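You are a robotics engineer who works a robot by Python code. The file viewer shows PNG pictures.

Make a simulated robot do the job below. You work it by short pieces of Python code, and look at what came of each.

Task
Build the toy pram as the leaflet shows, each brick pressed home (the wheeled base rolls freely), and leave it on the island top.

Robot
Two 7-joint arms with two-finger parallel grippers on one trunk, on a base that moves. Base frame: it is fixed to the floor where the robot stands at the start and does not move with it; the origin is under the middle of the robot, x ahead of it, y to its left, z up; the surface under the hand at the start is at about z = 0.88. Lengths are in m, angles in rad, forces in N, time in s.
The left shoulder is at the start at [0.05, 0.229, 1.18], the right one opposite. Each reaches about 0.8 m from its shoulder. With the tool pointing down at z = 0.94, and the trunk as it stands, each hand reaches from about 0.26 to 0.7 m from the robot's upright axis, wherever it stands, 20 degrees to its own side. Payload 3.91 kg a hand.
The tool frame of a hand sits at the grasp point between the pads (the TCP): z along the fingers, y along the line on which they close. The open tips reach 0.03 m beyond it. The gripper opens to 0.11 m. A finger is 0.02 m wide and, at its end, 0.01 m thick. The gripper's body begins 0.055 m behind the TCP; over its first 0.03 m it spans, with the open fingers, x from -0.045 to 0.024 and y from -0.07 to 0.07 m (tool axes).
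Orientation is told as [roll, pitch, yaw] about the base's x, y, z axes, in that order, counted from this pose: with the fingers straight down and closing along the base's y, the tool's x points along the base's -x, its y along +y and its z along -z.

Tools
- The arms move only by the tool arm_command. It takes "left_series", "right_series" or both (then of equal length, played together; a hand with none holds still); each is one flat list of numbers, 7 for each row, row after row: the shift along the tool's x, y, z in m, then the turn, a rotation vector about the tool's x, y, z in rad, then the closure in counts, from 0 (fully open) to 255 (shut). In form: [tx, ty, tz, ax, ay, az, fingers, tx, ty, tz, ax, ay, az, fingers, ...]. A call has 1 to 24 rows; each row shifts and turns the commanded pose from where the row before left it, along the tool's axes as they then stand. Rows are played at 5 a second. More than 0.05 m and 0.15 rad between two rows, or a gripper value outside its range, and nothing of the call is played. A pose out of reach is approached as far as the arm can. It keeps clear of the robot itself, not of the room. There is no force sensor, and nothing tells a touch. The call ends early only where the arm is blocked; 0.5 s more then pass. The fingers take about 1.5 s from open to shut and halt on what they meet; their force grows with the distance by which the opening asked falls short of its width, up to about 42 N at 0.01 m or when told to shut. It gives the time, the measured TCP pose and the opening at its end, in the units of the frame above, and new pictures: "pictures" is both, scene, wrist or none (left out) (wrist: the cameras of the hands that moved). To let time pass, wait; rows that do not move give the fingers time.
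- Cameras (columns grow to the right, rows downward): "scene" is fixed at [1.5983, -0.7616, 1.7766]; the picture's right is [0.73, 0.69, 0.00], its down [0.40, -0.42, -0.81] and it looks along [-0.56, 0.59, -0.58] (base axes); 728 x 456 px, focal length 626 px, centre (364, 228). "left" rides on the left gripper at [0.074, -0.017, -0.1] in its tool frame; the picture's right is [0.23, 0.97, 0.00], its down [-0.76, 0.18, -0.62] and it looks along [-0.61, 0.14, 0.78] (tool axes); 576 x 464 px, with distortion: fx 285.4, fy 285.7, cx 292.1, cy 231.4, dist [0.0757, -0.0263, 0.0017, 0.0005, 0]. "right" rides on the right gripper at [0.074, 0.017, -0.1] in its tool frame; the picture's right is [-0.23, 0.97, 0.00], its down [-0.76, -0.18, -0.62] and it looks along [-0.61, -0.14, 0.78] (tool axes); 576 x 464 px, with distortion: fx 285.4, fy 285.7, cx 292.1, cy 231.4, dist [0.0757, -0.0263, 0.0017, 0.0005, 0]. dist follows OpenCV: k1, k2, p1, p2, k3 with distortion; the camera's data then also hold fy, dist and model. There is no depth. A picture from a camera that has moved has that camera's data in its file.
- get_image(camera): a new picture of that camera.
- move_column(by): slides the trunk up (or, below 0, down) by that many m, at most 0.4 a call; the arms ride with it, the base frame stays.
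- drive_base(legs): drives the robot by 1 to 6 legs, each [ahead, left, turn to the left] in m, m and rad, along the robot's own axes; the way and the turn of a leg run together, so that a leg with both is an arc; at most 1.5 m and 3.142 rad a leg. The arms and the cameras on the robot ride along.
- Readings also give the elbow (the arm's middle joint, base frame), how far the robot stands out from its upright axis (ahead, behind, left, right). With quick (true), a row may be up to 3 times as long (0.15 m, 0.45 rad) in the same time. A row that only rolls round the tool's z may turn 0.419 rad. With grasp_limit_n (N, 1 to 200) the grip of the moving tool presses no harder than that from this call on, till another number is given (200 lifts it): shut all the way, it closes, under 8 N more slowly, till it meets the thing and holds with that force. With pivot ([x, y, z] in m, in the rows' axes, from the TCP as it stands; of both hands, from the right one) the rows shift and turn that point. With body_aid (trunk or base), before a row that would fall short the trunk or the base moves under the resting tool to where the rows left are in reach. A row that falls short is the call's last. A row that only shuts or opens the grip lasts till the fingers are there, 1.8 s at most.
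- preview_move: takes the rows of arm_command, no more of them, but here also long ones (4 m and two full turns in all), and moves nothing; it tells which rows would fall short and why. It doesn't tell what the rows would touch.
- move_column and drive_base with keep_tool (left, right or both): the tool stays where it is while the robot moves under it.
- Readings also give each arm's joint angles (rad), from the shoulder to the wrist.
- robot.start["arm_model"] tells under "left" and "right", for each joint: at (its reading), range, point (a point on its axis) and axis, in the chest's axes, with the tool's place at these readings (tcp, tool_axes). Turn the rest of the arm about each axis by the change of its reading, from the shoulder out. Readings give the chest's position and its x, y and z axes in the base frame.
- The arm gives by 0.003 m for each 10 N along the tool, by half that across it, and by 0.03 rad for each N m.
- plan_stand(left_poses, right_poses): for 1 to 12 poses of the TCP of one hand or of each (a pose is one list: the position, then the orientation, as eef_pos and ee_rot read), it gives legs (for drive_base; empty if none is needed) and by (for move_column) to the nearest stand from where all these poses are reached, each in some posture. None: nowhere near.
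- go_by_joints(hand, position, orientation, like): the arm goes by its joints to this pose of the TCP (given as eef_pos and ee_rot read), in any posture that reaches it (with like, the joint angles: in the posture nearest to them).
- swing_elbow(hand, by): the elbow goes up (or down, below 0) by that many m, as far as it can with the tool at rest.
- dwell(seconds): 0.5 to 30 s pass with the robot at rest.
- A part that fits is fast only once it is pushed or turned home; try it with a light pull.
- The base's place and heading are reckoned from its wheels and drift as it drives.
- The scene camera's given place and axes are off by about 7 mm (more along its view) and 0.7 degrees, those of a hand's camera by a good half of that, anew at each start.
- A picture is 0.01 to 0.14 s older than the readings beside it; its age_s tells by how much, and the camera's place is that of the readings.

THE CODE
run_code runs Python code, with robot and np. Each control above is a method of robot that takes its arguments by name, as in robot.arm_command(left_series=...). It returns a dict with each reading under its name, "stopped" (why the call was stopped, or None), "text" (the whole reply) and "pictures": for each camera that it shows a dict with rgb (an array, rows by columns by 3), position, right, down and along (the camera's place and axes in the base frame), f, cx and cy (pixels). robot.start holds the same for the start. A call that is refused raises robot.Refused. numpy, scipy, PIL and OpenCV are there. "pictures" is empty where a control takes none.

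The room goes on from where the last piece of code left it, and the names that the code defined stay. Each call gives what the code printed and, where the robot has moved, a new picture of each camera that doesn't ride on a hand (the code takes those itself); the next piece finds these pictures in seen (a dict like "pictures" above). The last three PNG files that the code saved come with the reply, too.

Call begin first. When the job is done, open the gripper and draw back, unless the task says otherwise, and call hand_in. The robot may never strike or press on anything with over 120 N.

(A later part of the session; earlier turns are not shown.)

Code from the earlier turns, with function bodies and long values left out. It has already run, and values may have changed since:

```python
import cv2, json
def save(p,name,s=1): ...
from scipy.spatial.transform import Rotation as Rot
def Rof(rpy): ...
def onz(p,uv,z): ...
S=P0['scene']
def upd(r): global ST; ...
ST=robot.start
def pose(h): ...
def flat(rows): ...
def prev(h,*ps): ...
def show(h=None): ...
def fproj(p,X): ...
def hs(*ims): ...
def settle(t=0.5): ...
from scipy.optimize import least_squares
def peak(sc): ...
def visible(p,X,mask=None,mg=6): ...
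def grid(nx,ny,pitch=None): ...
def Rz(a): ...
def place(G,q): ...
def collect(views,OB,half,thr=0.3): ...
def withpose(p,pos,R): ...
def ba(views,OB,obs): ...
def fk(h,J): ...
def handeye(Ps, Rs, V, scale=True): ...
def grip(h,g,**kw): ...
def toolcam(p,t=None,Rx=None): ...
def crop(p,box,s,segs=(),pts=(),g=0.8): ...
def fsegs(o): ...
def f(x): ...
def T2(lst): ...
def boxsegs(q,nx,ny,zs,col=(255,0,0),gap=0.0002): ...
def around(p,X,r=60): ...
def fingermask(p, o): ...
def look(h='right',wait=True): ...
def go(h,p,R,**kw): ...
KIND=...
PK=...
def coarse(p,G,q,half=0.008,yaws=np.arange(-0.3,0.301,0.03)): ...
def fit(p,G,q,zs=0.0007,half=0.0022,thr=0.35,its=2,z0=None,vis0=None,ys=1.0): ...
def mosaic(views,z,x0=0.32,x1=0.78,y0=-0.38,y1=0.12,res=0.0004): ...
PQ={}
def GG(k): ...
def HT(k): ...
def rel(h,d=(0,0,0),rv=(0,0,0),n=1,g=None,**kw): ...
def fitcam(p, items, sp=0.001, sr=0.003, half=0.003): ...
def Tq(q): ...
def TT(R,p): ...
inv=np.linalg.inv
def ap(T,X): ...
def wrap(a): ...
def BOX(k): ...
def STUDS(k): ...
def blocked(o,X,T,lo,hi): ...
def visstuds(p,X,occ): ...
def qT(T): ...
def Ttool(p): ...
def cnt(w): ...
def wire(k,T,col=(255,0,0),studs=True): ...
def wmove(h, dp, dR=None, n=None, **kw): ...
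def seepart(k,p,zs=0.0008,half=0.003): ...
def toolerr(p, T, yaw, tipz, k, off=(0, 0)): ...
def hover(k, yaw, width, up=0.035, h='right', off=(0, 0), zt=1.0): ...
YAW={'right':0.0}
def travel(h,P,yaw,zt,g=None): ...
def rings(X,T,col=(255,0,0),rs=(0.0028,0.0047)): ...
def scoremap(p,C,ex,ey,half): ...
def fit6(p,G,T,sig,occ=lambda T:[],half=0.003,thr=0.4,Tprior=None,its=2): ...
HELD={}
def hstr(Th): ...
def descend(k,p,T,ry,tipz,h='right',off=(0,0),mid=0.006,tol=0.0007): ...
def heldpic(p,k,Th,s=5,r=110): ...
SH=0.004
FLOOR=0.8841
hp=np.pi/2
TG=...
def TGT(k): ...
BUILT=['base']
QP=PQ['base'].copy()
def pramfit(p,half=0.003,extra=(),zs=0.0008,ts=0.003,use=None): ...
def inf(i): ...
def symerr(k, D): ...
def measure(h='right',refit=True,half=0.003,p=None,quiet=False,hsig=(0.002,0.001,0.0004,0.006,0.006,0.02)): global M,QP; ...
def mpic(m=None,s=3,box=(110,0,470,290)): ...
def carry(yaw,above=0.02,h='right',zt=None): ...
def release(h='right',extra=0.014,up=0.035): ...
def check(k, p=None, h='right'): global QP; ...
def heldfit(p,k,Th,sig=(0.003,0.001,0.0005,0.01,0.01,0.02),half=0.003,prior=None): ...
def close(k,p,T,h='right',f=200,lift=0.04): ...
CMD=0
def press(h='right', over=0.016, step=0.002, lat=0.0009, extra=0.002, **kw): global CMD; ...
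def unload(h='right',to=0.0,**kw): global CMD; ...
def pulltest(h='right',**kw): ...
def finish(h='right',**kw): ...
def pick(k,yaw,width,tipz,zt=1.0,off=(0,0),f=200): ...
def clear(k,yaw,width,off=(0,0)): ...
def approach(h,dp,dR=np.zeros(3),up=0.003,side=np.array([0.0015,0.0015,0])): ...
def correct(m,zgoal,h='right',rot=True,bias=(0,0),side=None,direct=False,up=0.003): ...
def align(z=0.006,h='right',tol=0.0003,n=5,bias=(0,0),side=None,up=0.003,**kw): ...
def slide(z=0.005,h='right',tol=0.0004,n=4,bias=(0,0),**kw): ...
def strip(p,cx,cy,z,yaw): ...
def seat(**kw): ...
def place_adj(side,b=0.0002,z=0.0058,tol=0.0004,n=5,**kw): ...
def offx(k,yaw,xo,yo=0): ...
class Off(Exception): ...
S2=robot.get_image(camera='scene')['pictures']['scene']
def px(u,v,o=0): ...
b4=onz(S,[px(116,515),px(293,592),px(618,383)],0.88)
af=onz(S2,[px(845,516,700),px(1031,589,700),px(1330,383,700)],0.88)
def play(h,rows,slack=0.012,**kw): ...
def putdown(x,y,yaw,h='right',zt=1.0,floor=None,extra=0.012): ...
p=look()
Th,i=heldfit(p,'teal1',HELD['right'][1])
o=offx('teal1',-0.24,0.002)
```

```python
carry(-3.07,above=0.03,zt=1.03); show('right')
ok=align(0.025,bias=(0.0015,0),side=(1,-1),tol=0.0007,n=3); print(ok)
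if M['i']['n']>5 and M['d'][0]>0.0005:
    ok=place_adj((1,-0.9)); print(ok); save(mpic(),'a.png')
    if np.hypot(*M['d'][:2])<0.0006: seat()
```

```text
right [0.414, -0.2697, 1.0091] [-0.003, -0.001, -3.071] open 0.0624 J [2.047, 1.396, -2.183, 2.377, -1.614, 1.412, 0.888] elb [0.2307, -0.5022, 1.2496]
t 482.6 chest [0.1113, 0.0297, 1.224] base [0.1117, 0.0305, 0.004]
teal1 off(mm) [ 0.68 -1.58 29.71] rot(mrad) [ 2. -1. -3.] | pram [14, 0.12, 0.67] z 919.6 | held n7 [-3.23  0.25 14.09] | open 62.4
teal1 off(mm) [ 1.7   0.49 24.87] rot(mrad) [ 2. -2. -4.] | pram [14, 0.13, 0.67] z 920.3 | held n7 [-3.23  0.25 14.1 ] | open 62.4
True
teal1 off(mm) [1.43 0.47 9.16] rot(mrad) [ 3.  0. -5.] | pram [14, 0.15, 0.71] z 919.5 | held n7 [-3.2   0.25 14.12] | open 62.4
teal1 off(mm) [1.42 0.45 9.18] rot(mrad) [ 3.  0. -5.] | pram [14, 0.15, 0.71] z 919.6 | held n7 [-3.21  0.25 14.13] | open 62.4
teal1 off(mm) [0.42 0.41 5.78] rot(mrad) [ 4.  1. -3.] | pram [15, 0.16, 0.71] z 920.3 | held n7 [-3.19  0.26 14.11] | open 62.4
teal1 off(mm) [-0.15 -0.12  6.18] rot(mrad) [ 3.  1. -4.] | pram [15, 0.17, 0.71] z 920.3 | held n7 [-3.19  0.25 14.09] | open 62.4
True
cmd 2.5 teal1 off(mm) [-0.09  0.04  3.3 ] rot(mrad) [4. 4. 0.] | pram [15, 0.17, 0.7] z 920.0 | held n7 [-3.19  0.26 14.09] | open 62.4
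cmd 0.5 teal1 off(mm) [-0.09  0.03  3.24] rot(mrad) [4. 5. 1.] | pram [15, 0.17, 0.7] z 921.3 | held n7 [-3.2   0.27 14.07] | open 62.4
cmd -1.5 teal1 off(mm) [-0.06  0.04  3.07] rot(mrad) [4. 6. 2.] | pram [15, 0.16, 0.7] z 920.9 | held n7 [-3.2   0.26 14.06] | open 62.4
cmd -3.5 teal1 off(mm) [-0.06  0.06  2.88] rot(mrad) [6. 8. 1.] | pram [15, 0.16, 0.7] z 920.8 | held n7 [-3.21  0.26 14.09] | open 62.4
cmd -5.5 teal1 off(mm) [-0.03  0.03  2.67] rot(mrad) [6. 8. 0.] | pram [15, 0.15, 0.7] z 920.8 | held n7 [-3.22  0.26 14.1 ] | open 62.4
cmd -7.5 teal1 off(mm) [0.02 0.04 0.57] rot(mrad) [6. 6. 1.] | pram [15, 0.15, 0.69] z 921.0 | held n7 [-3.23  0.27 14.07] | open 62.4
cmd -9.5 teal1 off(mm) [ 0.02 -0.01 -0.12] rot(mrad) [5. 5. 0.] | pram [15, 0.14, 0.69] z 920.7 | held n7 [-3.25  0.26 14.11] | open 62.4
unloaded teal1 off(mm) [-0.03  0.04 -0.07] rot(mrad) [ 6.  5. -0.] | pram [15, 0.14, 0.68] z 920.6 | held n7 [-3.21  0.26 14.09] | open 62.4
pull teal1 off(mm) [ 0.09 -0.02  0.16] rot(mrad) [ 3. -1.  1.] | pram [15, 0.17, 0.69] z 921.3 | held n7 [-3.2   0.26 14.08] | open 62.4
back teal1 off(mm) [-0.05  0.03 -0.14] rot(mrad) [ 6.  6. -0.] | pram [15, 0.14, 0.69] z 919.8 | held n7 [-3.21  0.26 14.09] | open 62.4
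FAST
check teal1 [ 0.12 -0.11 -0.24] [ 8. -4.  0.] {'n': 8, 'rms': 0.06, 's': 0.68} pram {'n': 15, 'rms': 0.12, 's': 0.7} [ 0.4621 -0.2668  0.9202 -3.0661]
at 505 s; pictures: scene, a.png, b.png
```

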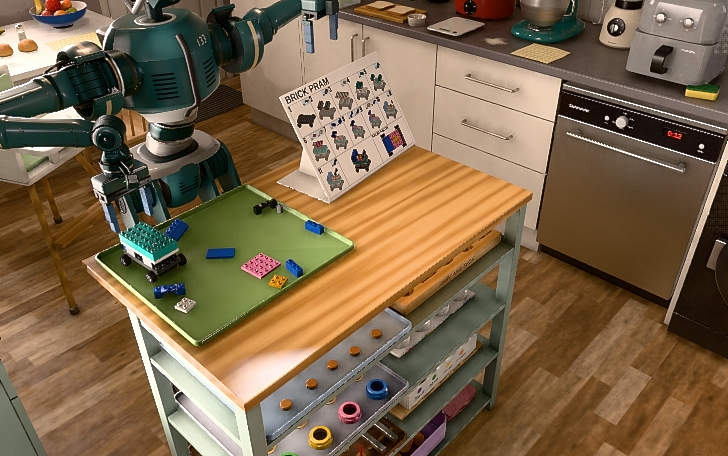

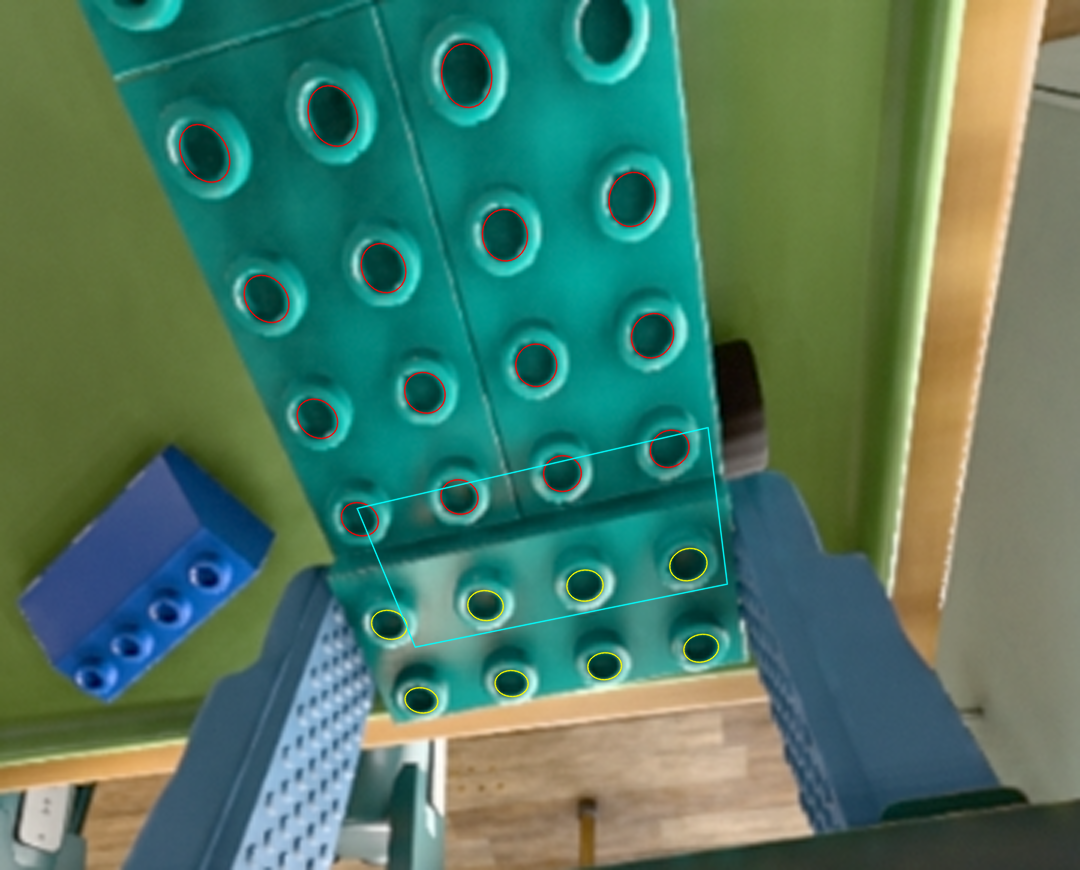

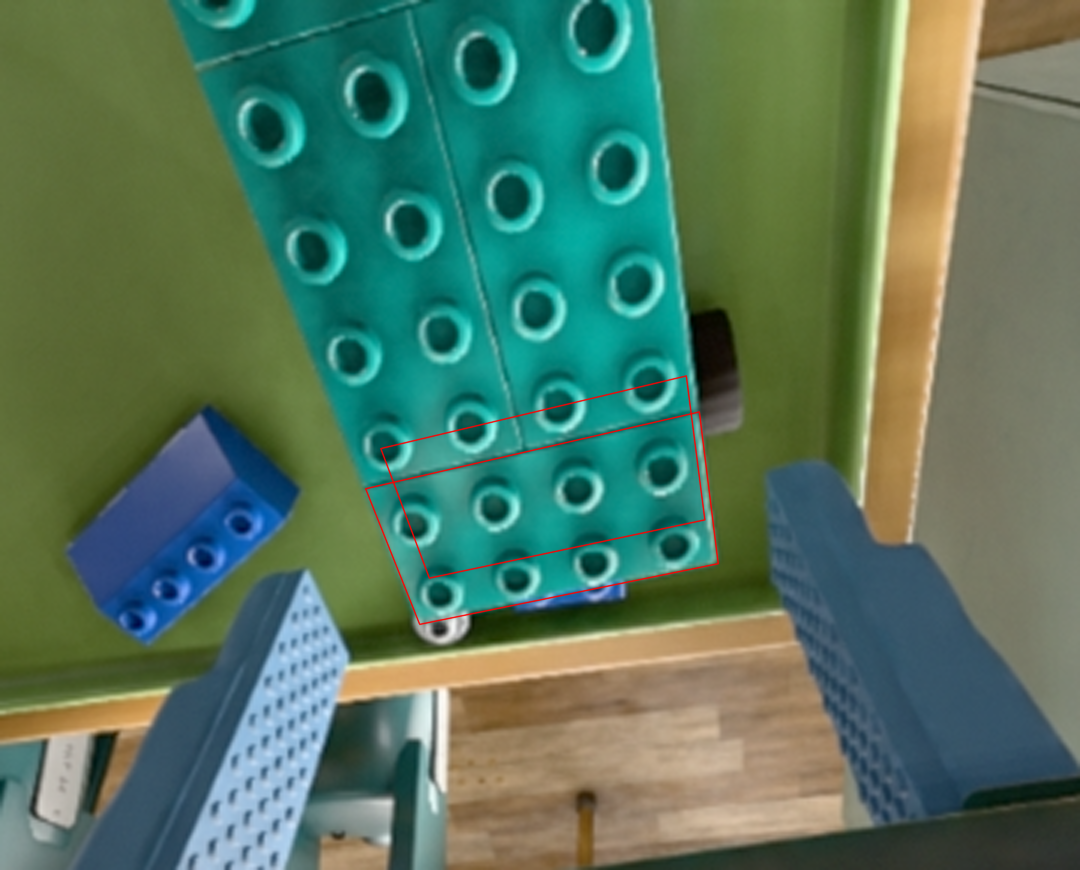

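```python
def unload(h='right',to=0.0,**kw):
    global CMD
    wmove(h,[0,0,to-CMD],step=0.004,slack=0.04); CMD=to; print('unloaded',end=' '); return measure(h,**kw)
clear('pink',0.095,0.08)
pick('pink',0.095,0.08,0.0014,zt=1.03)
carry(-3.07,above=0.02,zt=1.03)
print(align(0.006,tol=0.00035)); save(mpic(),'b.png')
```

```text
pink yaw 0.10 [('b13a', np.float64(40.3)), ('yel', np.float64(50.5))] x 0.635..0.665 y -0.158..-0.054
hover pink {'n': 16, 'rms': 0.1, 's': 0.66} err [2.4678 1.4582 2.5061] [-5.3681 -9.0347 -3.1698]
mid {'n': 16, 'rms': 0.12, 's': 0.68} [-0.9741  0.513  -6.3954] [ 0.2763 -4.6914 -2.8456]
low {'n': 16, 'rms': 0.13, 's': 0.67} [ 0.2195 -0.8683 -0.9795] [7.0625 0.7751 5.1151]
low {'n': 16, 'rms': 0.1, 's': 0.66} [0.1046 0.4814 0.0253] [-2.6315  3.0757 -2.4735]
before pos [-0.08  0.42 20.98] turn(z,y,x) [-3.1391  0.0033  0.0023]
closed pos [-0.04 -0.35 21.14] turn(z,y,x) [-3.1388 -0.0022  0.0023] {'n': 14, 'rms': 0.13, 's': 0.67} 0.0626
lifted pos [ 0.   -0.26 20.95] turn(z,y,x) [-3.1378  0.0006  0.0032] {'n': 14, 'rms': 0.11, 's': 0.67} opening 0.0626
pink off(mm) [ 3.32 -1.81 19.55] rot(mrad) [-2.  1.  1.] | pram [9, 0.13, 0.71] z 920.7 | held n15 [-0.62  0.22 21.28] | open 62.6
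pink off(mm) [-1.4  -0.03  6.8 ] rot(mrad) [-1.  2.  1.] | pram [10, 0.17, 0.69] z 920.8 | held n15 [-0.6   0.24 21.25] | open 62.6
pink off(mm) [ 0.   -0.25  5.15] rot(mrad) [-1.  1.  2.] | pram [10, 0.2, 0.7] z 919.8 | held n15 [-0.61  0.24 21.28] | open 62.6
True
at 531 s; pictures: scene, a.png, b.png
```

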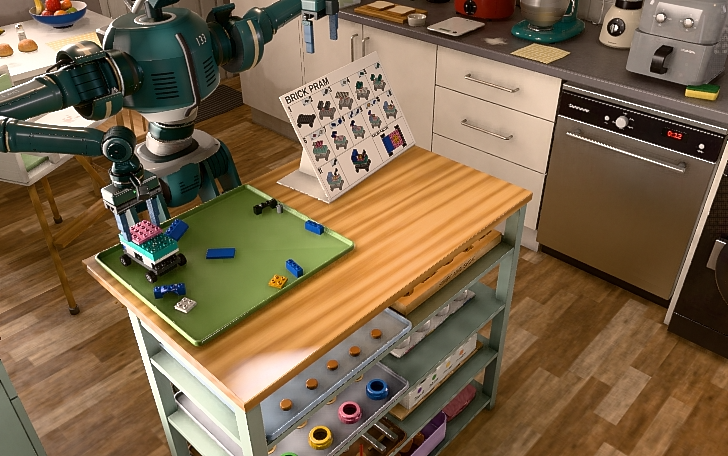

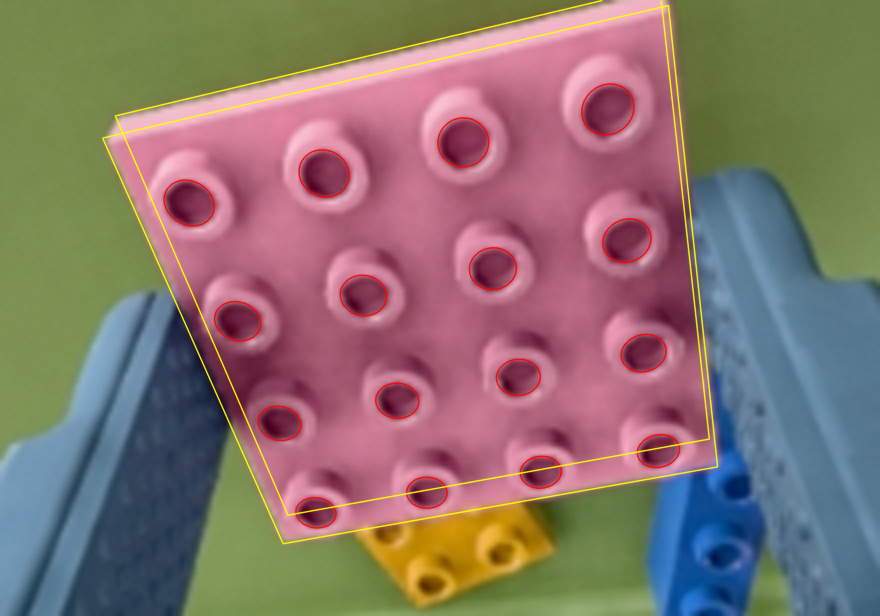

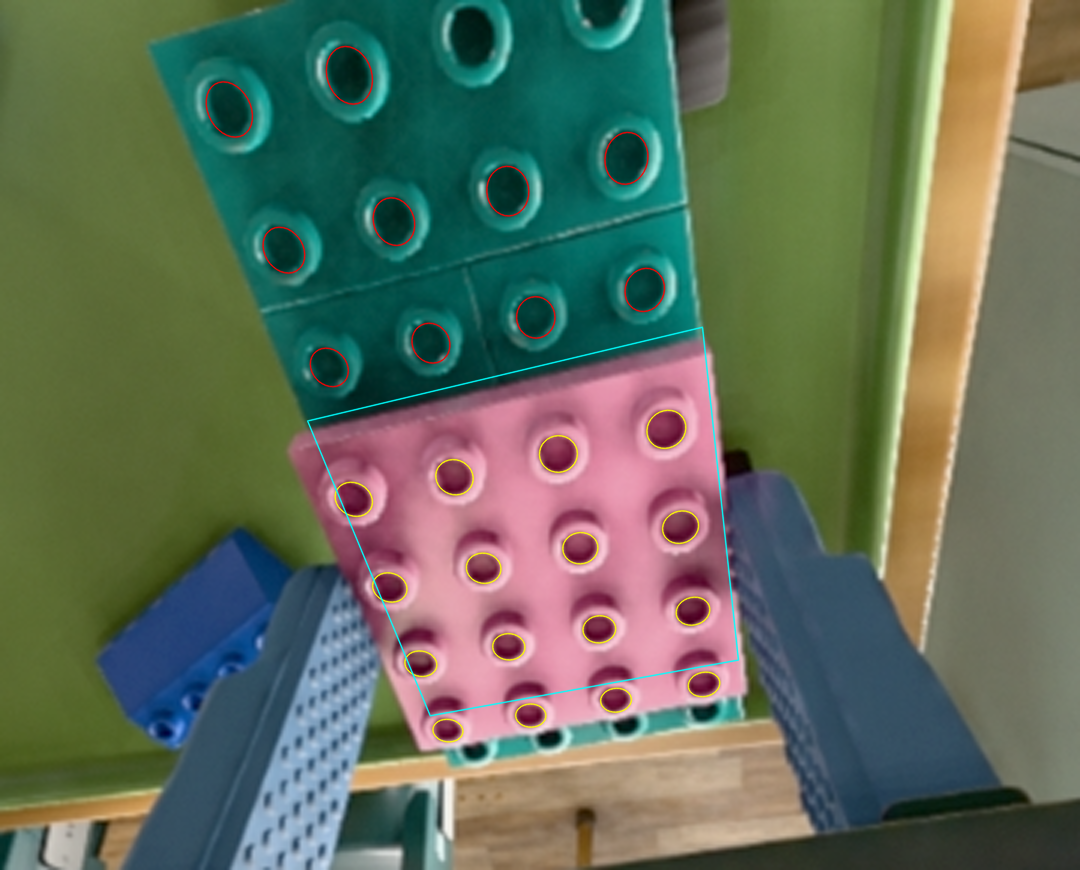

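```python
try:
    seat(over=0.022)
except Off as e:
    print(e); measure(); save(mpic(),'b.png')
```

```text
cmd 2.5 pink off(mm) [ 0.02 -0.15  3.87] rot(mrad) [-1.  2.  1.] | pram [10, 0.18, 0.71] z 919.6 | held n15 [-0.61  0.23 21.27] | open 62.6
cmd 0.5 pink off(mm) [ 0.02 -0.16  3.71] rot(mrad) [0. 3. 1.] | pram [10, 0.17, 0.71] z 919.6 | held n15 [-0.63  0.24 21.29] | open 62.6
cmd -1.5 pink off(mm) [-0.   -0.14  3.72] rot(mrad) [-1.  3.  1.] | pram [10, 0.17, 0.71] z 920.3 | held n15 [-0.62  0.24 21.28] | open 62.6
cmd -3.5 pink off(mm) [-0.02 -0.15  3.53] rot(mrad) [0. 5. 1.] | pram [10, 0.19, 0.71] z 920.4 | held n15 [-0.6   0.24 21.26] | open 62.6
cmd -5.5 pink off(mm) [-0.09 -0.13  3.46] rot(mrad) [1. 5. 1.] | pram [10, 0.19, 0.71] z 919.8 | held n14 [-0.52  0.24 21.11] | open 62.6
cmd -7.5 pink off(mm) [-0.14 -0.15  3.47] rot(mrad) [-1.  5.  0.] | pram [10, 0.19, 0.71] z 919.8 | held n14 [-0.45  0.25 20.97] | open 62.6
cmd -9.5 pink off(mm) [-0.15 -0.15  3.34] rot(mrad) [1. 3. 0.] | pram [10, 0.18, 0.71] z 920.4 | held n14 [-0.43  0.26 20.83] | open 62.6
cmd -11.5 pink off(mm) [-0.15 -0.16  3.31] rot(mrad) [1. 2. 0.] | pram [10, 0.17, 0.72] z 920.2 | held n14 [-0.42  0.26 20.41] | open 62.6
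cmd -13.5 pink off(mm) [-0.13 -0.18  3.27] rot(mrad) [0. 2. 0.] | pram [10, 0.19, 0.71] z 920.1 | held n14 [-0.42  0.25 20.02] | open 62.6
cmd -15.5 pink off(mm) [-0.03 -0.15  3.03] rot(mrad) [0. 1. 1.] | pram [10, 0.18, 0.71] z 920.1 | held n14 [-0.48  0.26 19.41] | open 62.5
cmd -17.5 pink off(mm) [ 0.15 -0.22  1.9 ] rot(mrad) [ 3. 17.  0.] | pram [10, 0.19, 0.72] z 920.0 | held n10 [-0.79  0.2  19.04] | open 62.6
cmd -19.5 pink off(mm) [ 0.21 -0.23  0.79] rot(mrad) [ 2. 15. -1.] | pram [10, 0.18, 0.71] z 920.1 | held n10 [-0.88  0.16 18.84] | open 62.6
cmd -21.5 pink off(mm) [ 0.24 -0.22  0.69] rot(mrad) [ 2. 16. -1.] | pram [10, 0.19, 0.71] z 920.1 | held n10 [-0.9   0.17 18.84] | open 62.6
unloaded pink off(mm) [3.75 0.78 2.96] rot(mrad) [-2. -5.  1.] | pram [0, 9, 0] z 920.1 | held n10 [-0.94  0.14 18.83] | open 62.6
pull pink off(mm) [ 0.09 -0.02  2.41] rot(mrad) [-3. -9.  1.] | pram [8, 0.27, 0.71] z 923.4 | held n11 [-0.88  0.16 18.63] | open 62.6
back pink off(mm) [ 0.22 -0.25  1.9 ] rot(mrad) [-4. -8. -1.] | pram [10, 0.22, 0.71] z 921.2 | held n11 [-0.88  0.15 18.63] | open 62.6
FAST
check pink [-0.01 -0.15  1.47] [ -5. -17.   2.] {'n': 16, 'rms': 0.09, 's': 0.56} pram {'n': 14, 'rms': 0.12, 's': 0.73} [ 0.4614 -0.2683  0.9197 -3.0626]
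at 552 s; pictures: scene, b.png
```

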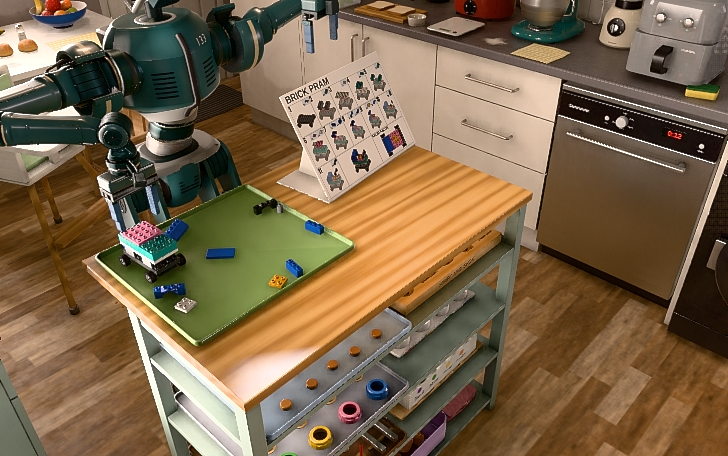

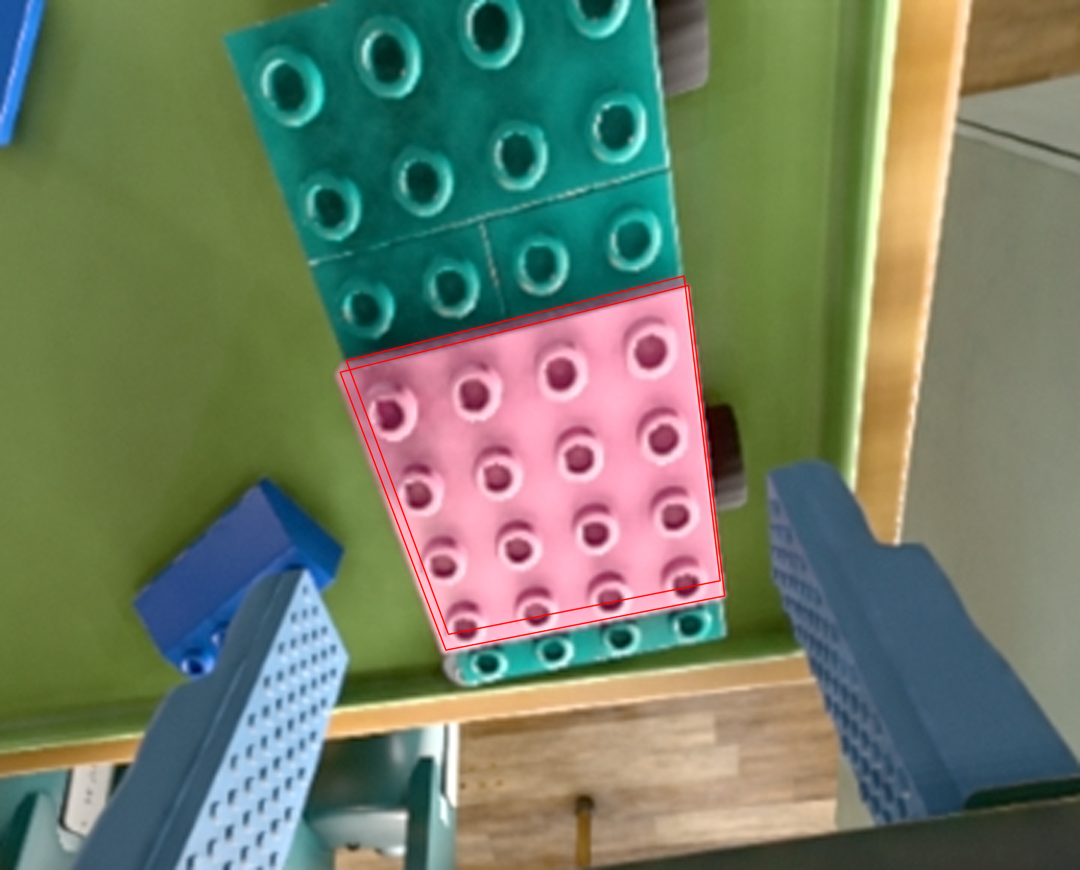

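```python
def tipmeas(k,cx,cy,h='right',half=0.003,dz=0.0,skip=()):
    global QP
    p=look(h); rest=[b for b in BUILT if b!=k and b not in skip]
    Tp,i=pramfit(p,half,use=rest)
    if i['n']<3: Tp,i=pramfit(p,0.006,use=rest)
    if i['n']>=3: QP[[0,1,3]]=qT(Tp)[[0,1,3]]
    tip=ap(inv(Tp),p['tcp']+p['R']@np.array([0,0,0.030]))-np.array([cx,cy,TG[k][2]/1e3+dz])
    T,j=fit6(p,STUDS(k),Tp@TGT(k),[0.003,0.003,0.003,0.02,0.02,0.03],lambda T:[(Tp@TGT(b),)+BOX(b) for b in BUILT if b!=k])
    D=inv(Tp)@T
    print('tip',(tip*1e3).round(2),'| part',((D[:3,3]-TGT(k)[:3,3])*1e3).round(2),(Rot.from_matrix(D[:3,:3]@TGT(k)[:3,:3].T).as_rotvec()*1e3).round(0),j['n'],'| pram',list(inf(i).values()),qT(Tp))
    return p,Tp,tip,i
def push(k,cx,cy,yaw,over,h='right',width=0.006,step=0.003,dz=0.0,above=0.008,zt=None,first=0.004):
    P=ap(Tq(QP),np.array([cx,cy,TG[k][2]/1e3+dz+0.030+above])); ya=yaw+wrap(QP[3]+np.round((yaw-QP[3])/hp)*hp-yaw)
    grip(h,cnt(width)); travel(h,P,ya,zt or P[2])
    for it in range(2):
        p,Tp,tip,i=tipmeas(k,cx,cy,half=0.005,dz=dz)
        if i['n']<3: return
        if np.hypot(*tip[:2])<0.0008 and it: break
        wmove(h,Tp[:3,:3]@(np.array([0,0,first+0.001])-tip),step=0.003)
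    p,Tp,tip,i=tipmeas(k,cx,cy,dz=dz); c=tip[2]; c0=c; log=[]
    try:
        while tip[2]-c<over:
            s=step if log else c0; wmove(h,[0,0,-s],step=0.002); c-=s; print('cmd %.1f'%(c*1e3),end=' '); p,Tp,tip,i=tipmeas(k,cx,cy,dz=dz); log.append(tip[2])
            if np.hypot(*tip[:2])>0.004 or i['n']<3: break
    finally:
        wmove(h,[0,0,-c+0.004],step=0.004,slack=0.04); wmove(h,[0,0,0.025])
    return p
p=push('pink',0.016,0,-3.07,0.021)
grip('right',cnt(0.09)); p,Tp=check('pink'); save(crop(p,(110,0,470,290),3,wire('pink',Tp@TGT('pink'))),'b.png')
```

```text
tip [0.37 1.02 8.83] | part [-0.19 -0.14  1.75] [-6. -6.  0.] 6 | pram [10, 0.15, 0.72] [ 0.4616 -0.268   0.9202 -3.0618]
tip [-0.21  0.55  5.28] | part [-0.25 -0.11  2.08] [ -1. -11.   2.] 6 | pram [10, 0.17, 0.72] [ 0.4612 -0.2685  0.9206 -3.0609]
tip [-0.22  0.6   5.3 ] | part [-0.22 -0.09  2.09] [ -2. -12.   2.] 6 | pram [10, 0.16, 0.72] [ 0.4612 -0.2685  0.9206 -3.061 ]
cmd 0.0 tip [-0.21  0.64  1.81] | part [-0.15 -0.07  1.84] [ 1. -9.  4.] 6 | pram [10, 0.17, 0.71] [ 0.462  -0.2686  0.9204 -3.0619]
cmd -3.0 tip [-0.21  0.53  1.86] | part [-0.17 -0.09  1.89] [-0. -7.  2.] 6 | pram [10, 0.15, 0.71] [ 0.4624 -0.2686  0.9203 -3.0619]
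cmd -6.0 tip [-0.22  0.52  1.84] | part [-0.16 -0.09  1.87] [-0. -8.  2.] 6 | pram [10, 0.17, 0.71] [ 0.4627 -0.2684  0.9203 -3.0631]
cmd -9.0 tip [-0.2   0.52  1.79] | part [-0.13 -0.08  1.8 ] [ 0. -8.  2.] 6 | pram [10, 0.16, 0.71] [ 0.4631 -0.2683  0.9203 -3.0634]
cmd -12.0 tip [-0.05  0.43  1.16] | part [ 0.03 -0.16  1.33] [6. 1. 2.] 6 | pram [10, 0.16, 0.72] [ 0.4638 -0.2685  0.9198 -3.0639]
cmd -15.0 tip [-0.07  0.41  0.38] | part [ 0.01 -0.19  0.58] [5. 1. 2.] 6 | pram [10, 0.18, 0.72] [ 0.4644 -0.2683  0.9199 -3.0626]
cmd -18.0 tip [-0.08  0.47  0.16] | part [-0.02 -0.14  0.38] [5. 1. 2.] 6 | pram [10, 0.18, 0.72] [ 0.4646 -0.2682  0.9199 -3.063 ]
cmd -21.0 tip [-0.14  0.5   0.15] | part [-0.1  -0.1   0.35] [ 4. -3.  2.] 6 | pram [10, 0.19, 0.71] [ 0.4646 -0.2678  0.9206 -3.0636]
check pink [-0.02 -0.15 -0.06] [ 1. -6.  1.] {'n': 16, 'rms': 0.08, 's': 0.58} pram {'n': 14, 'rms': 0.12, 's': 0.73} [ 0.4625 -0.2673  0.9198 -3.0644]
at 571 s; pictures: scene, b.png
```

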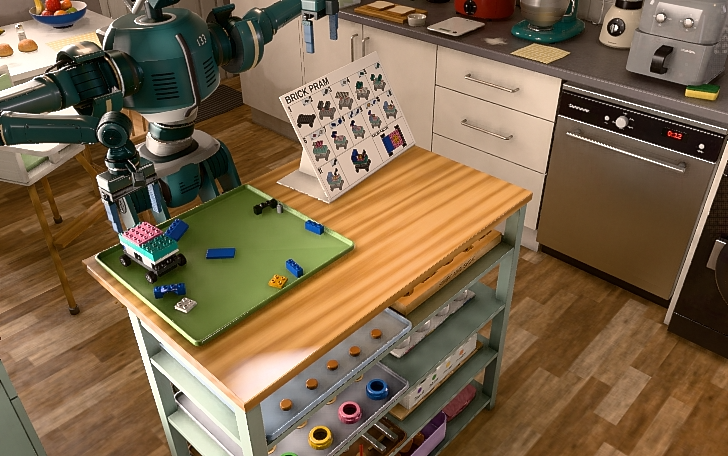

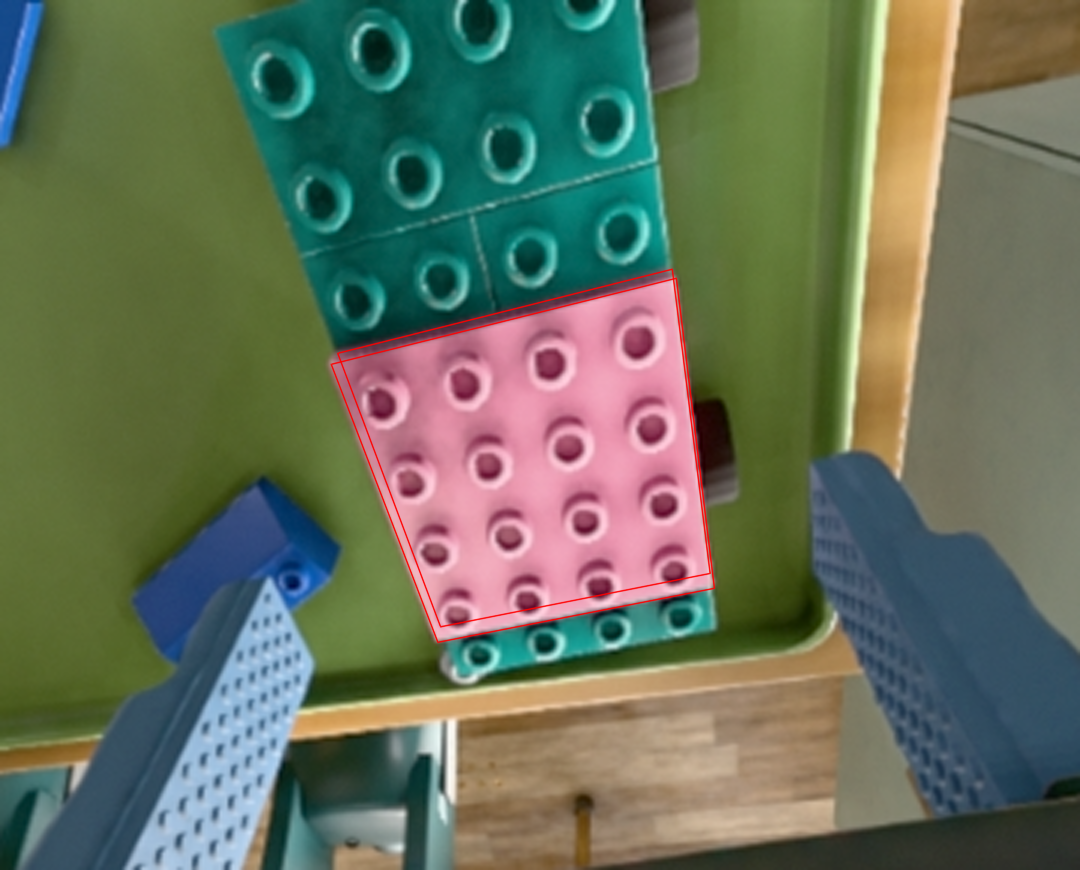

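```python
clear('w22',0.267,0.044); clear('w22',-1.3,0.044)
pick('w22',0.267,0.044,0.0027,zt=1.03)
carry(-3.07,above=0.02,zt=1.03)
measure(half=0.005); save(mpic(),'b.png')
```

```text
w22 yaw 0.27 [('barch', np.float64(15.0)), ('base', np.float64(92.0))] x 0.619..0.656 y -0.333..-0.264
w22 yaw -1.30 [('barch', np.float64(8.4)), ('base', np.float64(73.4))] x 0.603..0.673 y -0.317..-0.280
hover w22 {'n': 4, 'rms': 0.06, 's': 0.64} err [ 2.2318  1.7776 -1.3929] [-1.0044 -4.7567  6.1146]
mid {'n': 4, 'rms': 0.1, 's': 0.63} [-1.6993 -0.4015 -5.662 ] [-0.7796  0.5621 -3.9825]
low {'n': 4, 'rms': 0.1, 's': 0.62} [ 0.6104  0.4806 -0.8149] [-0.7777  1.8179 -6.811 ]
low {'n': 4, 'rms': 0.13, 's': 0.62} [0.4003 0.506  0.5594] [-1.7834  0.9176  5.4847]
before pos [-0.49  0.35 21.74] turn(z,y,x) [3.1361 0.0014 0.0015]
closed pos [-0.38 -0.54 21.94] turn(z,y,x) [-3.127   0.0011  0.0008] {'n': 4, 'rms': 0.2, 's': 0.59} 0.0308
lifted pos [-0.39 -0.44 21.95] turn(z,y,x) [-3.1314  0.0008  0.0009] {'n': 4, 'rms': 0.14, 's': 0.63} opening 0.0308
w22 off(mm) [ 0.83 -0.6  20.83] rot(mrad) [ 1. -7. 14.] | pram [11, 0.08, 0.66] z 919.5 | held n4 [-1.28  0.2  21.74] | open 30.8
at 593 s; pictures: scene, a.png, b.png
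```

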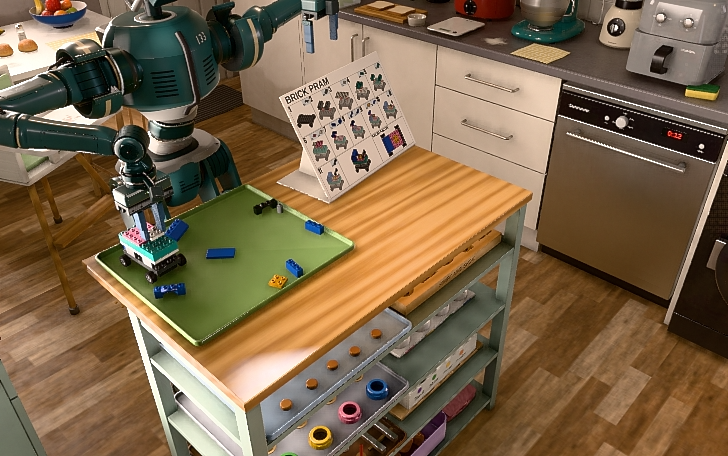

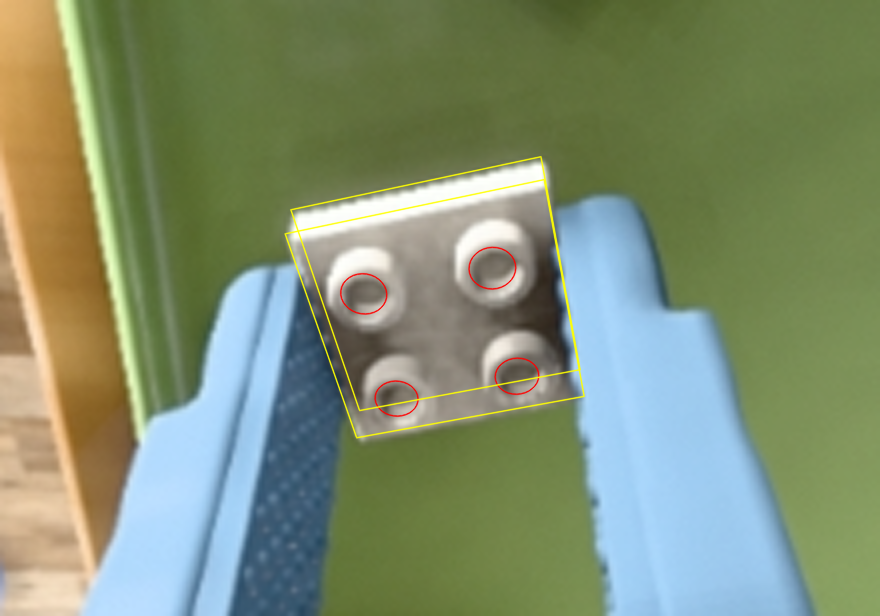

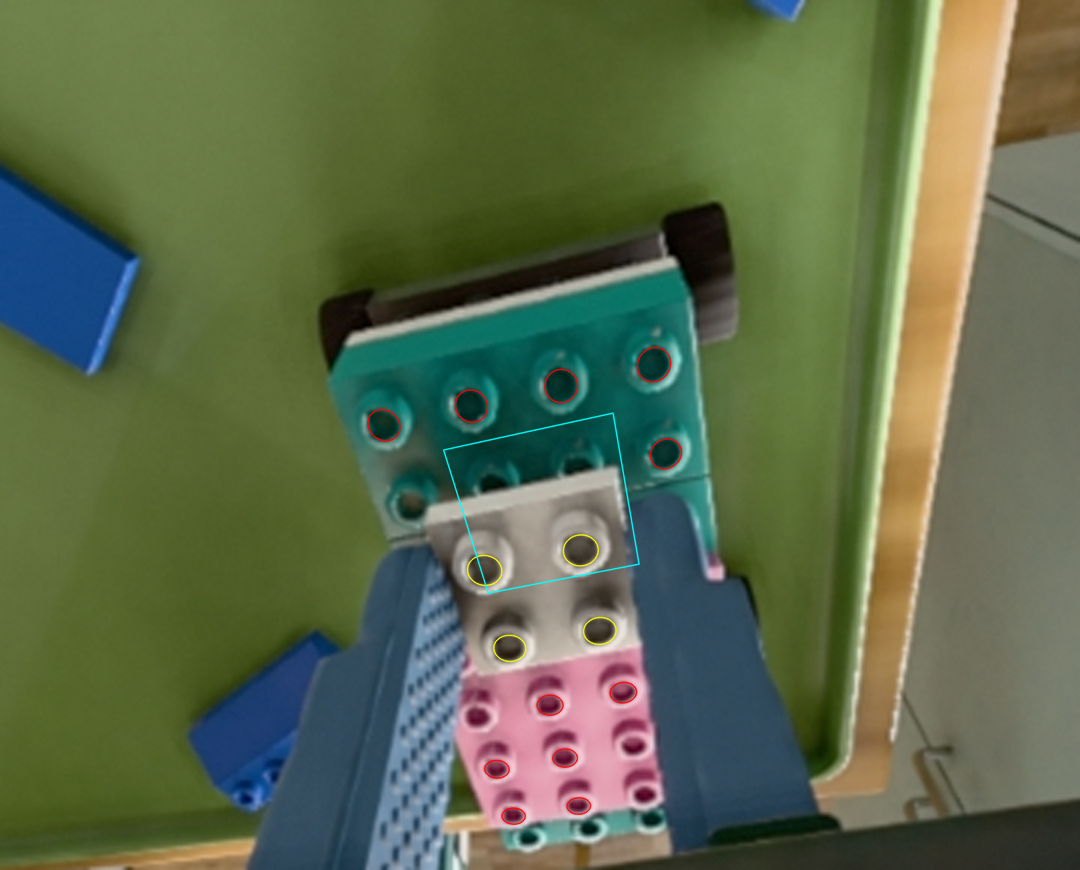

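```python
from scipy.ndimage import map_coordinates, gaussian_filter1d
def boxedges(k,T,cam,ins=0.0002,ds=0.0015):
    lo,hi=BOX(k); lo=lo+[ins,ins,0]; hi=hi-[ins,ins,0]; c=ap(inv(T),cam); out=[]
    face=lambda ax,s: (c[ax]>hi[ax]) if s else (c[ax]<lo[ax])
    for ax in range(3):
        a,b=[i for i in range(3) if i!=ax]
        for sa in(0,1):
            for sb in(0,1):
                f1,f2=face(a,sa),face(b,sb)
                if not(f1 or f2): continue
                ts=np.arange(lo[ax]+0.002,hi[ax]-0.0019,ds)
                for t in ts:
                    X=np.zeros(3);X[ax]=t;X[a]=(lo,hi)[sa][a];X[b]=(lo,hi)[sb][b]; d=np.zeros(3);d[ax]=1
                    out.append(np.r_[X,d,f1 and f2])
    return np.array(out)
def edgefit(p,k,T,sig=(0.003,0.003,0.0004,0.005,0.005,0.03),rng=(3,1.6,1.2),occ=(),sel=None,crease=0.3):
    img=np.sqrt(p['rgb'].astype(np.float32)+10); x=np.zeros(6); T0=T
    mk=lambda x: T0@TT(Rot.from_rotvec(x[3:]).as_matrix(),x[:3])
    for R_ in rng:
        E=boxedges(k,T,p['position'])
        if sel is not None: E=E[sel(E)]
        X=ap(T,E[:,:3]); u=fproj(p,X); t=fproj(p,ap(T,E[:,:3]+1e-4*E[:,3:6]))-u; t/=np.linalg.norm(t,axis=1)[:,None]; nn=np.c_[-t[:,1],t[:,0]]
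        ui=np.round(u).astype(int); ok=(ui[:,0]>4)&(ui[:,0]<571)&(ui[:,1]>4)&(ui[:,1]<459); ok[ok]=cv2.erode(p['mask0'],np.ones((3,3),np.uint8))[ui[ok,1],ui[ok,0]]>0
        for To,lo,hi in occ: ok&=~blocked(p['position'],X,To,lo,hi)
        for s in STUDS(k): ok&=~blocked(p['position'],X,T,s+[-0.0055,-0.0055,-SH+0.0002],s+[0.0055,0.0055,0.0005])
        E,u,nn,t=E[ok],u[ok],nn[ok],t[ok]; ss=np.arange(-R_-1,R_+1.01,0.1); prof=0
        for o in(-1,0,1):
            q=u[:,None]+ss[None,:,None]*nn[:,None]+o*t[:,None]
            prof=prof+np.stack([map_coordinates(img[...,c],[q[...,1],q[...,0]],order=1) for c in range(3)],-1)/3
        g=np.linalg.norm(gaussian_filter1d(prof,5,axis=1,order=1,mode='nearest'),axis=2)*10; g=g[:,10:-10]; ss=ss[10:-10]
        j=g.argmax(1); st=g.max(1); good=(j>0)&(j<len(ss)-1)&(st>0.35)
        E,nn=E[good],nn[good]; tgt=u[good]+ss[j[good]][:,None]*nn; w=np.minimum(st[good]/1.5,1)*np.where(E[:,6]>0,crease,1)
        def f(d):
            r=((fproj(p,ap(mk(x+d),E[:,:3]))-tgt)*nn).sum(1)/0.4
            return np.r_[0.5*w*r*np.sqrt(2/(np.sqrt(1+r*r)+1)),(x+d)/np.array(sig)]
        x=x+least_squares(f,np.zeros(6),x_scale=1e-3).x; T=mk(x)
    r=((fproj(p,ap(T,E[:,:3]))-tgt)*nn).sum(1)
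    return T,dict(n=len(r),rms=round(float(np.sqrt(np.average(r**2,weights=w**2))),2),X=E[:,:3])
def heldedge(p,k=None,Th=None,**kw):
    if k is None: k,Th=HELD['right']
    T,i=edgefit(p,k,Ttool(p)@Th,**kw); Te=inv(Ttool(p))@T; print('edges',hstr(Te),i['n'],i['rms'])
    return Te,crop(p,around(p,T[:3,3]-[0,0,0.006],min(110,45+16*KIND[PK[k]][0])),6,wire(k,T,(255,255,0)),[(ap(T,i['X']),(255,0,0))])
Te,im=heldedge(M['p']); save(im,'a.png')
```

```text
edges pos [-0.83  0.09 21.72] turn(z,y,x) [-3.1336  0.0003  0.0012] 50 0.44
at 593 s; pictures: a.png
```

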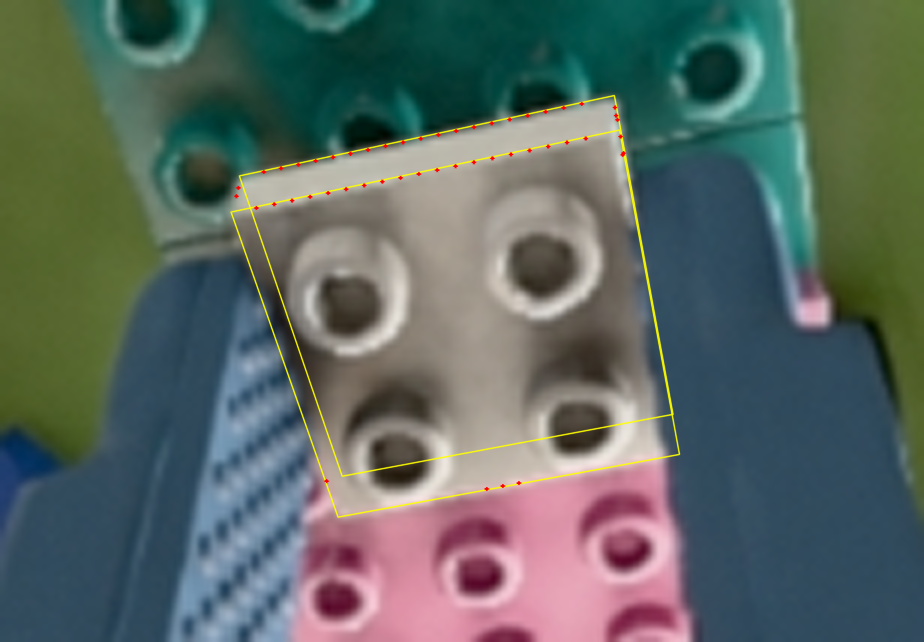

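```python
print(align(0.009,bias=(-0.0012,0),side=(-1,-1),tol=0.0006,n=3))
wmove('right',[0,0,0.0052-M['d'][2]],step=0.002); measure()
ok=align(0.005,bias=(-0.0001,0),side=(-1,-0.9),tol=0.0004,n=6,up=0.0009); print(ok)
def press2(goal,over,h='right',step=0.0015,lat=0.0009,**kw):
    global CMD
    CMD=M['d'][2]
    def dn(s):
        global CMD
        wmove(h,[0,0,-s],step=0.002); CMD-=s; print('cmd %.1f'%(CMD*1e3),end=' '); return measure(h,**kw)
    m=dn(CMD-0.0028)
    if np.hypot(*m['d'][:2])>lat: print('off at touch'); return False
    while m['d'][2]-CMD<over:
        m=dn(step)
        if m['i']['n']<2 or np.hypot(*m['d'][:2])>0.0015 or np.abs(m['rv']).max()>0.05: print('halt'); return False
        if m['d'][2]<goal: return True
    print('not home'); return False
if np.hypot(*M['d'][:2])<0.0006:
    ok=press2(0.002,0.009); print(ok); save(mpic(),'b.png')
```

```text
w22 off(mm) [ 0.73 -0.5  20.85] rot(mrad) [-0. -7. 14.] | pram [11, 0.1, 0.65] z 919.5 | held n4 [-1.29  0.2  21.76] | open 30.8
w22 off(mm) [-1.61  0.1   9.85] rot(mrad) [-1. -5. -1.] | pram [8, 0.1, 0.63] z 920.9 | held n4 [-1.27  0.2  21.73] | open 30.8
True
w22 off(mm) [-1.6   0.09  4.62] rot(mrad) [-1. -5. -1.] | pram [10, 0.1, 0.63] z 919.9 | held n4 [-1.27  0.22 21.71] | open 30.8
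w22 off(mm) [-1.6   0.09  4.64] rot(mrad) [-1. -5. -1.] | pram [10, 0.13, 0.62] z 919.9 | held n4 [-1.27  0.21 21.72] | open 30.8
w22 off(mm) [-0.59  0.81  4.89] rot(mrad) [-1. -6. -2.] | pram [9, 0.19, 0.63] z 920.2 | held n4 [-1.27  0.23 21.71] | open 30.8
w22 off(mm) [-0.01 -0.47  5.05] rot(mrad) [-1. -5. -2.] | pram [7, 0.1, 0.62] z 919.7 | held n4 [-1.26  0.22 21.71] | open 30.8
w22 off(mm) [ 0.02 -0.47  5.02] rot(mrad) [-1. -5. -0.] | pram [7, 0.11, 0.62] z 919.7 | held n4 [-1.26  0.23 21.7 ] | open 30.8
w22 off(mm) [-0.44  0.29  4.79] rot(mrad) [-2. -6. -2.] | pram [8, 0.15, 0.61] z 920.0 | held n4 [-1.26  0.22 21.7 ] | open 30.8
w22 off(mm) [-0.71 -0.18  6.11] rot(mrad) [-2. -5. -1.] | pram [8, 0.12, 0.62] z 920.3 | held n4 [-1.27  0.22 21.7 ] | open 30.8
w22 off(mm) [ 0.24 -0.36  4.19] rot(mrad) [-1. -6. -2.] | pram [7, 0.17, 0.62] z 920.0 | held n4 [-1.26  0.22 21.7 ] | open 30.8
False
cmd 2.8 w22 off(mm) [ 0.17 -0.07  3.54] rot(mrad) [-1. -5. -0.] | pram [8, 0.18, 0.63] z 919.8 | held n4 [-1.26  0.22 21.7 ] | open 30.8
cmd 1.3 w22 off(mm) [ 0.18 -0.05  3.14] rot(mrad) [-2. -4. -1.] | pram [8, 0.18, 0.63] z 919.7 | held n4 [-1.26  0.22 21.72] | open 30.8
cmd -0.2 w22 off(mm) [ 0.19 -0.1   2.79] rot(mrad) [-0. -3. -0.] | pram [10, 0.16, 0.62] z 919.7 | held n4 [-1.26  0.22 21.71] | open 30.8
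cmd -1.7 w22 off(mm) [ 0.1  -0.1   2.44] rot(mrad) [-0. -1.  1.] | pram [10, 0.14, 0.63] z 920.6 | held n4 [-1.26  0.22 21.72] | open 30.8
cmd -3.2 w22 off(mm) [ 0.14 -0.07  1.91] rot(mrad) [-2. -1.  0.] | pram [10, 0.17, 0.62] z 920.8 | held n4 [-1.26  0.21 21.74] | open 30.8
True
at 613 s; pictures: scene, b.png
```

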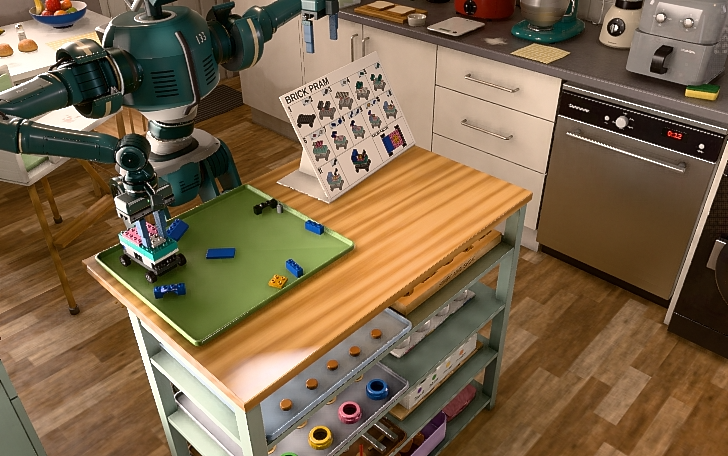

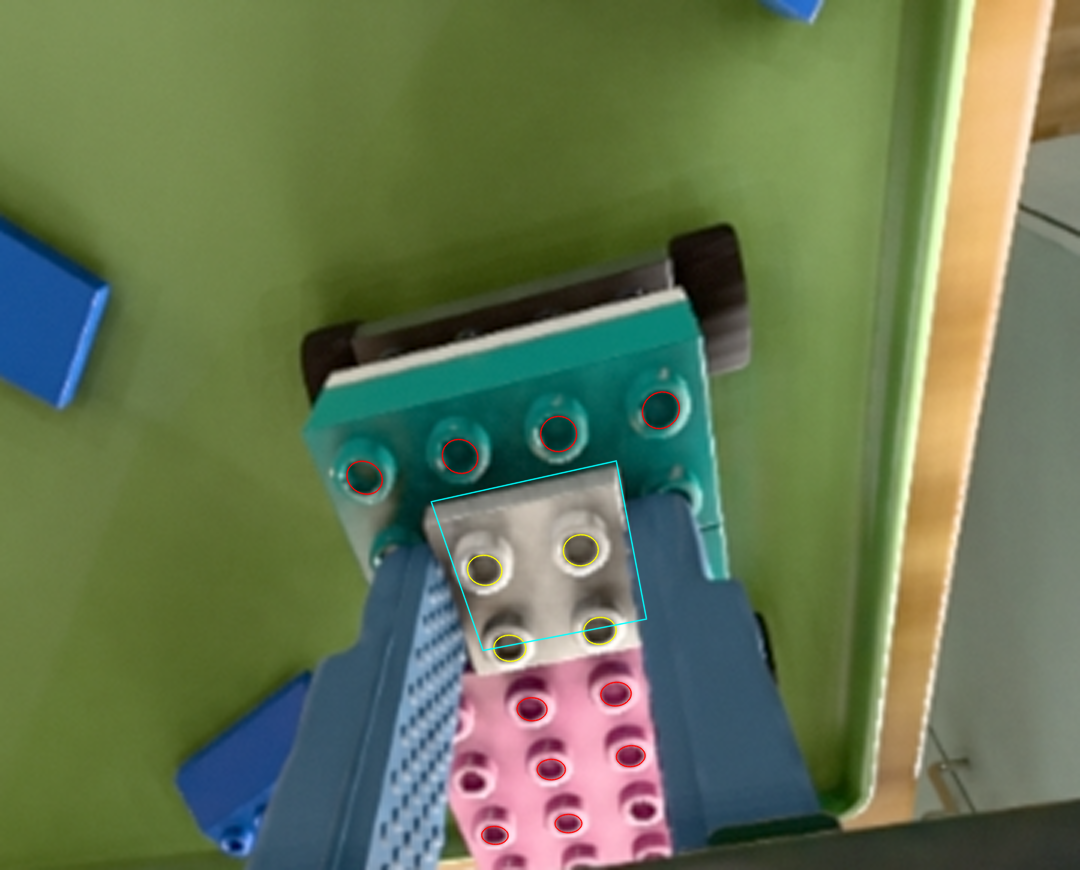

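```python
wmove('right',[0,0,-0.0012]); CMD-=0.0012; measure()
unload(to=M['d'][2]+0.0003); release(extra=0.008,up=0.02); BUILT.append('w22')
p=push('w22',-0.032,0,0.07,0.011,step=0.0025,zt=1.02)
grip('right',cnt(0.09)); p,Tp=check('w22'); save(crop(p,(110,0,470,290),3,wire('w22',Tp@TGT('w22'))),'b.png')
```

```text
w22 off(mm) [ 0.11 -0.07  1.94] rot(mrad) [-2. -1. -0.] | pram [10, 0.16, 0.62] z 920.8 | held n4 [-1.26  0.2  21.73] | open 30.8
unloaded w22 off(mm) [ 0.19 -0.09  1.83] rot(mrad) [-5. -6. -1.] | pram [10, 0.17, 0.62] z 919.9 | held n4 [-1.25  0.2  21.72] | open 30.8
tip [0.14 1.47 8.54] | part [-0. -0. -0.] [-0.  0.  0.] 0 | pram [17, 0.18, 0.63] [ 0.4613 -0.2682  0.9204 -3.0686]
tip [-0.39  0.39  4.48] | part [0. 0. 0.] [-0. -0.  0.] 0 | pram [17, 0.19, 0.62] [ 0.4607 -0.2683  0.9205 -3.0674]
tip [-0.37  0.42  4.52] | part [-0.  0. -0.] [0. 0. 0.] 0 | pram [17, 0.18, 0.6] [ 0.4608 -0.2683  0.9205 -3.0674]
cmd 0.0 tip [-0.39  0.23  2.14] | part [-0.  0. -0.] [-0.  0.  0.] 0 | pram [16, 0.2, 0.62] [ 0.4607 -0.2678  0.9203 -3.0682]
cmd -2.5 tip [-0.28  0.04  1.98] | part [-0. -0.  0.] [0. 0. 0.] 0 | pram [16, 0.19, 0.62] [ 0.4625 -0.2685  0.9208 -3.0684]
cmd -5.0 tip [-0.3   0.09  0.27] | part [ 0. -0.  0.] [-0. -0.  0.] 0 | pram [16, 0.2, 0.62] [ 0.4619 -0.2675  0.92   -3.0685]
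cmd -7.5 tip [-0.27  0.09  0.17] | part [-0.  0.  0.] [0. 0. 0.] 0 | pram [16, 0.18, 0.59] [ 0.4618 -0.2676  0.9201 -3.0686]
cmd -10.0 tip [-0.3   0.09  0.06] | part [-0.  0. -0.] [-0. -0. -0.] 0 | pram [16, 0.18, 0.6] [ 0.4632 -0.2679  0.9202 -3.0668]
cmd -12.5 tip [-0.29  0.09 -0.02] | part [0. 0. 0.] [0. 0. 0.] 0 | pram [16, 0.2, 0.59] [ 0.4632 -0.2677  0.9198 -3.0676]
check w22 [ 0.06 -0.07  0.02] [ 4.  2. -3.] {'n': 4, 'rms': 0.04, 's': 0.64} pram {'n': 22, 'rms': 0.16, 's': 0.65} [ 0.4624 -0.2674  0.9197 -3.0702]
at 638 s; pictures: scene, b.png
```

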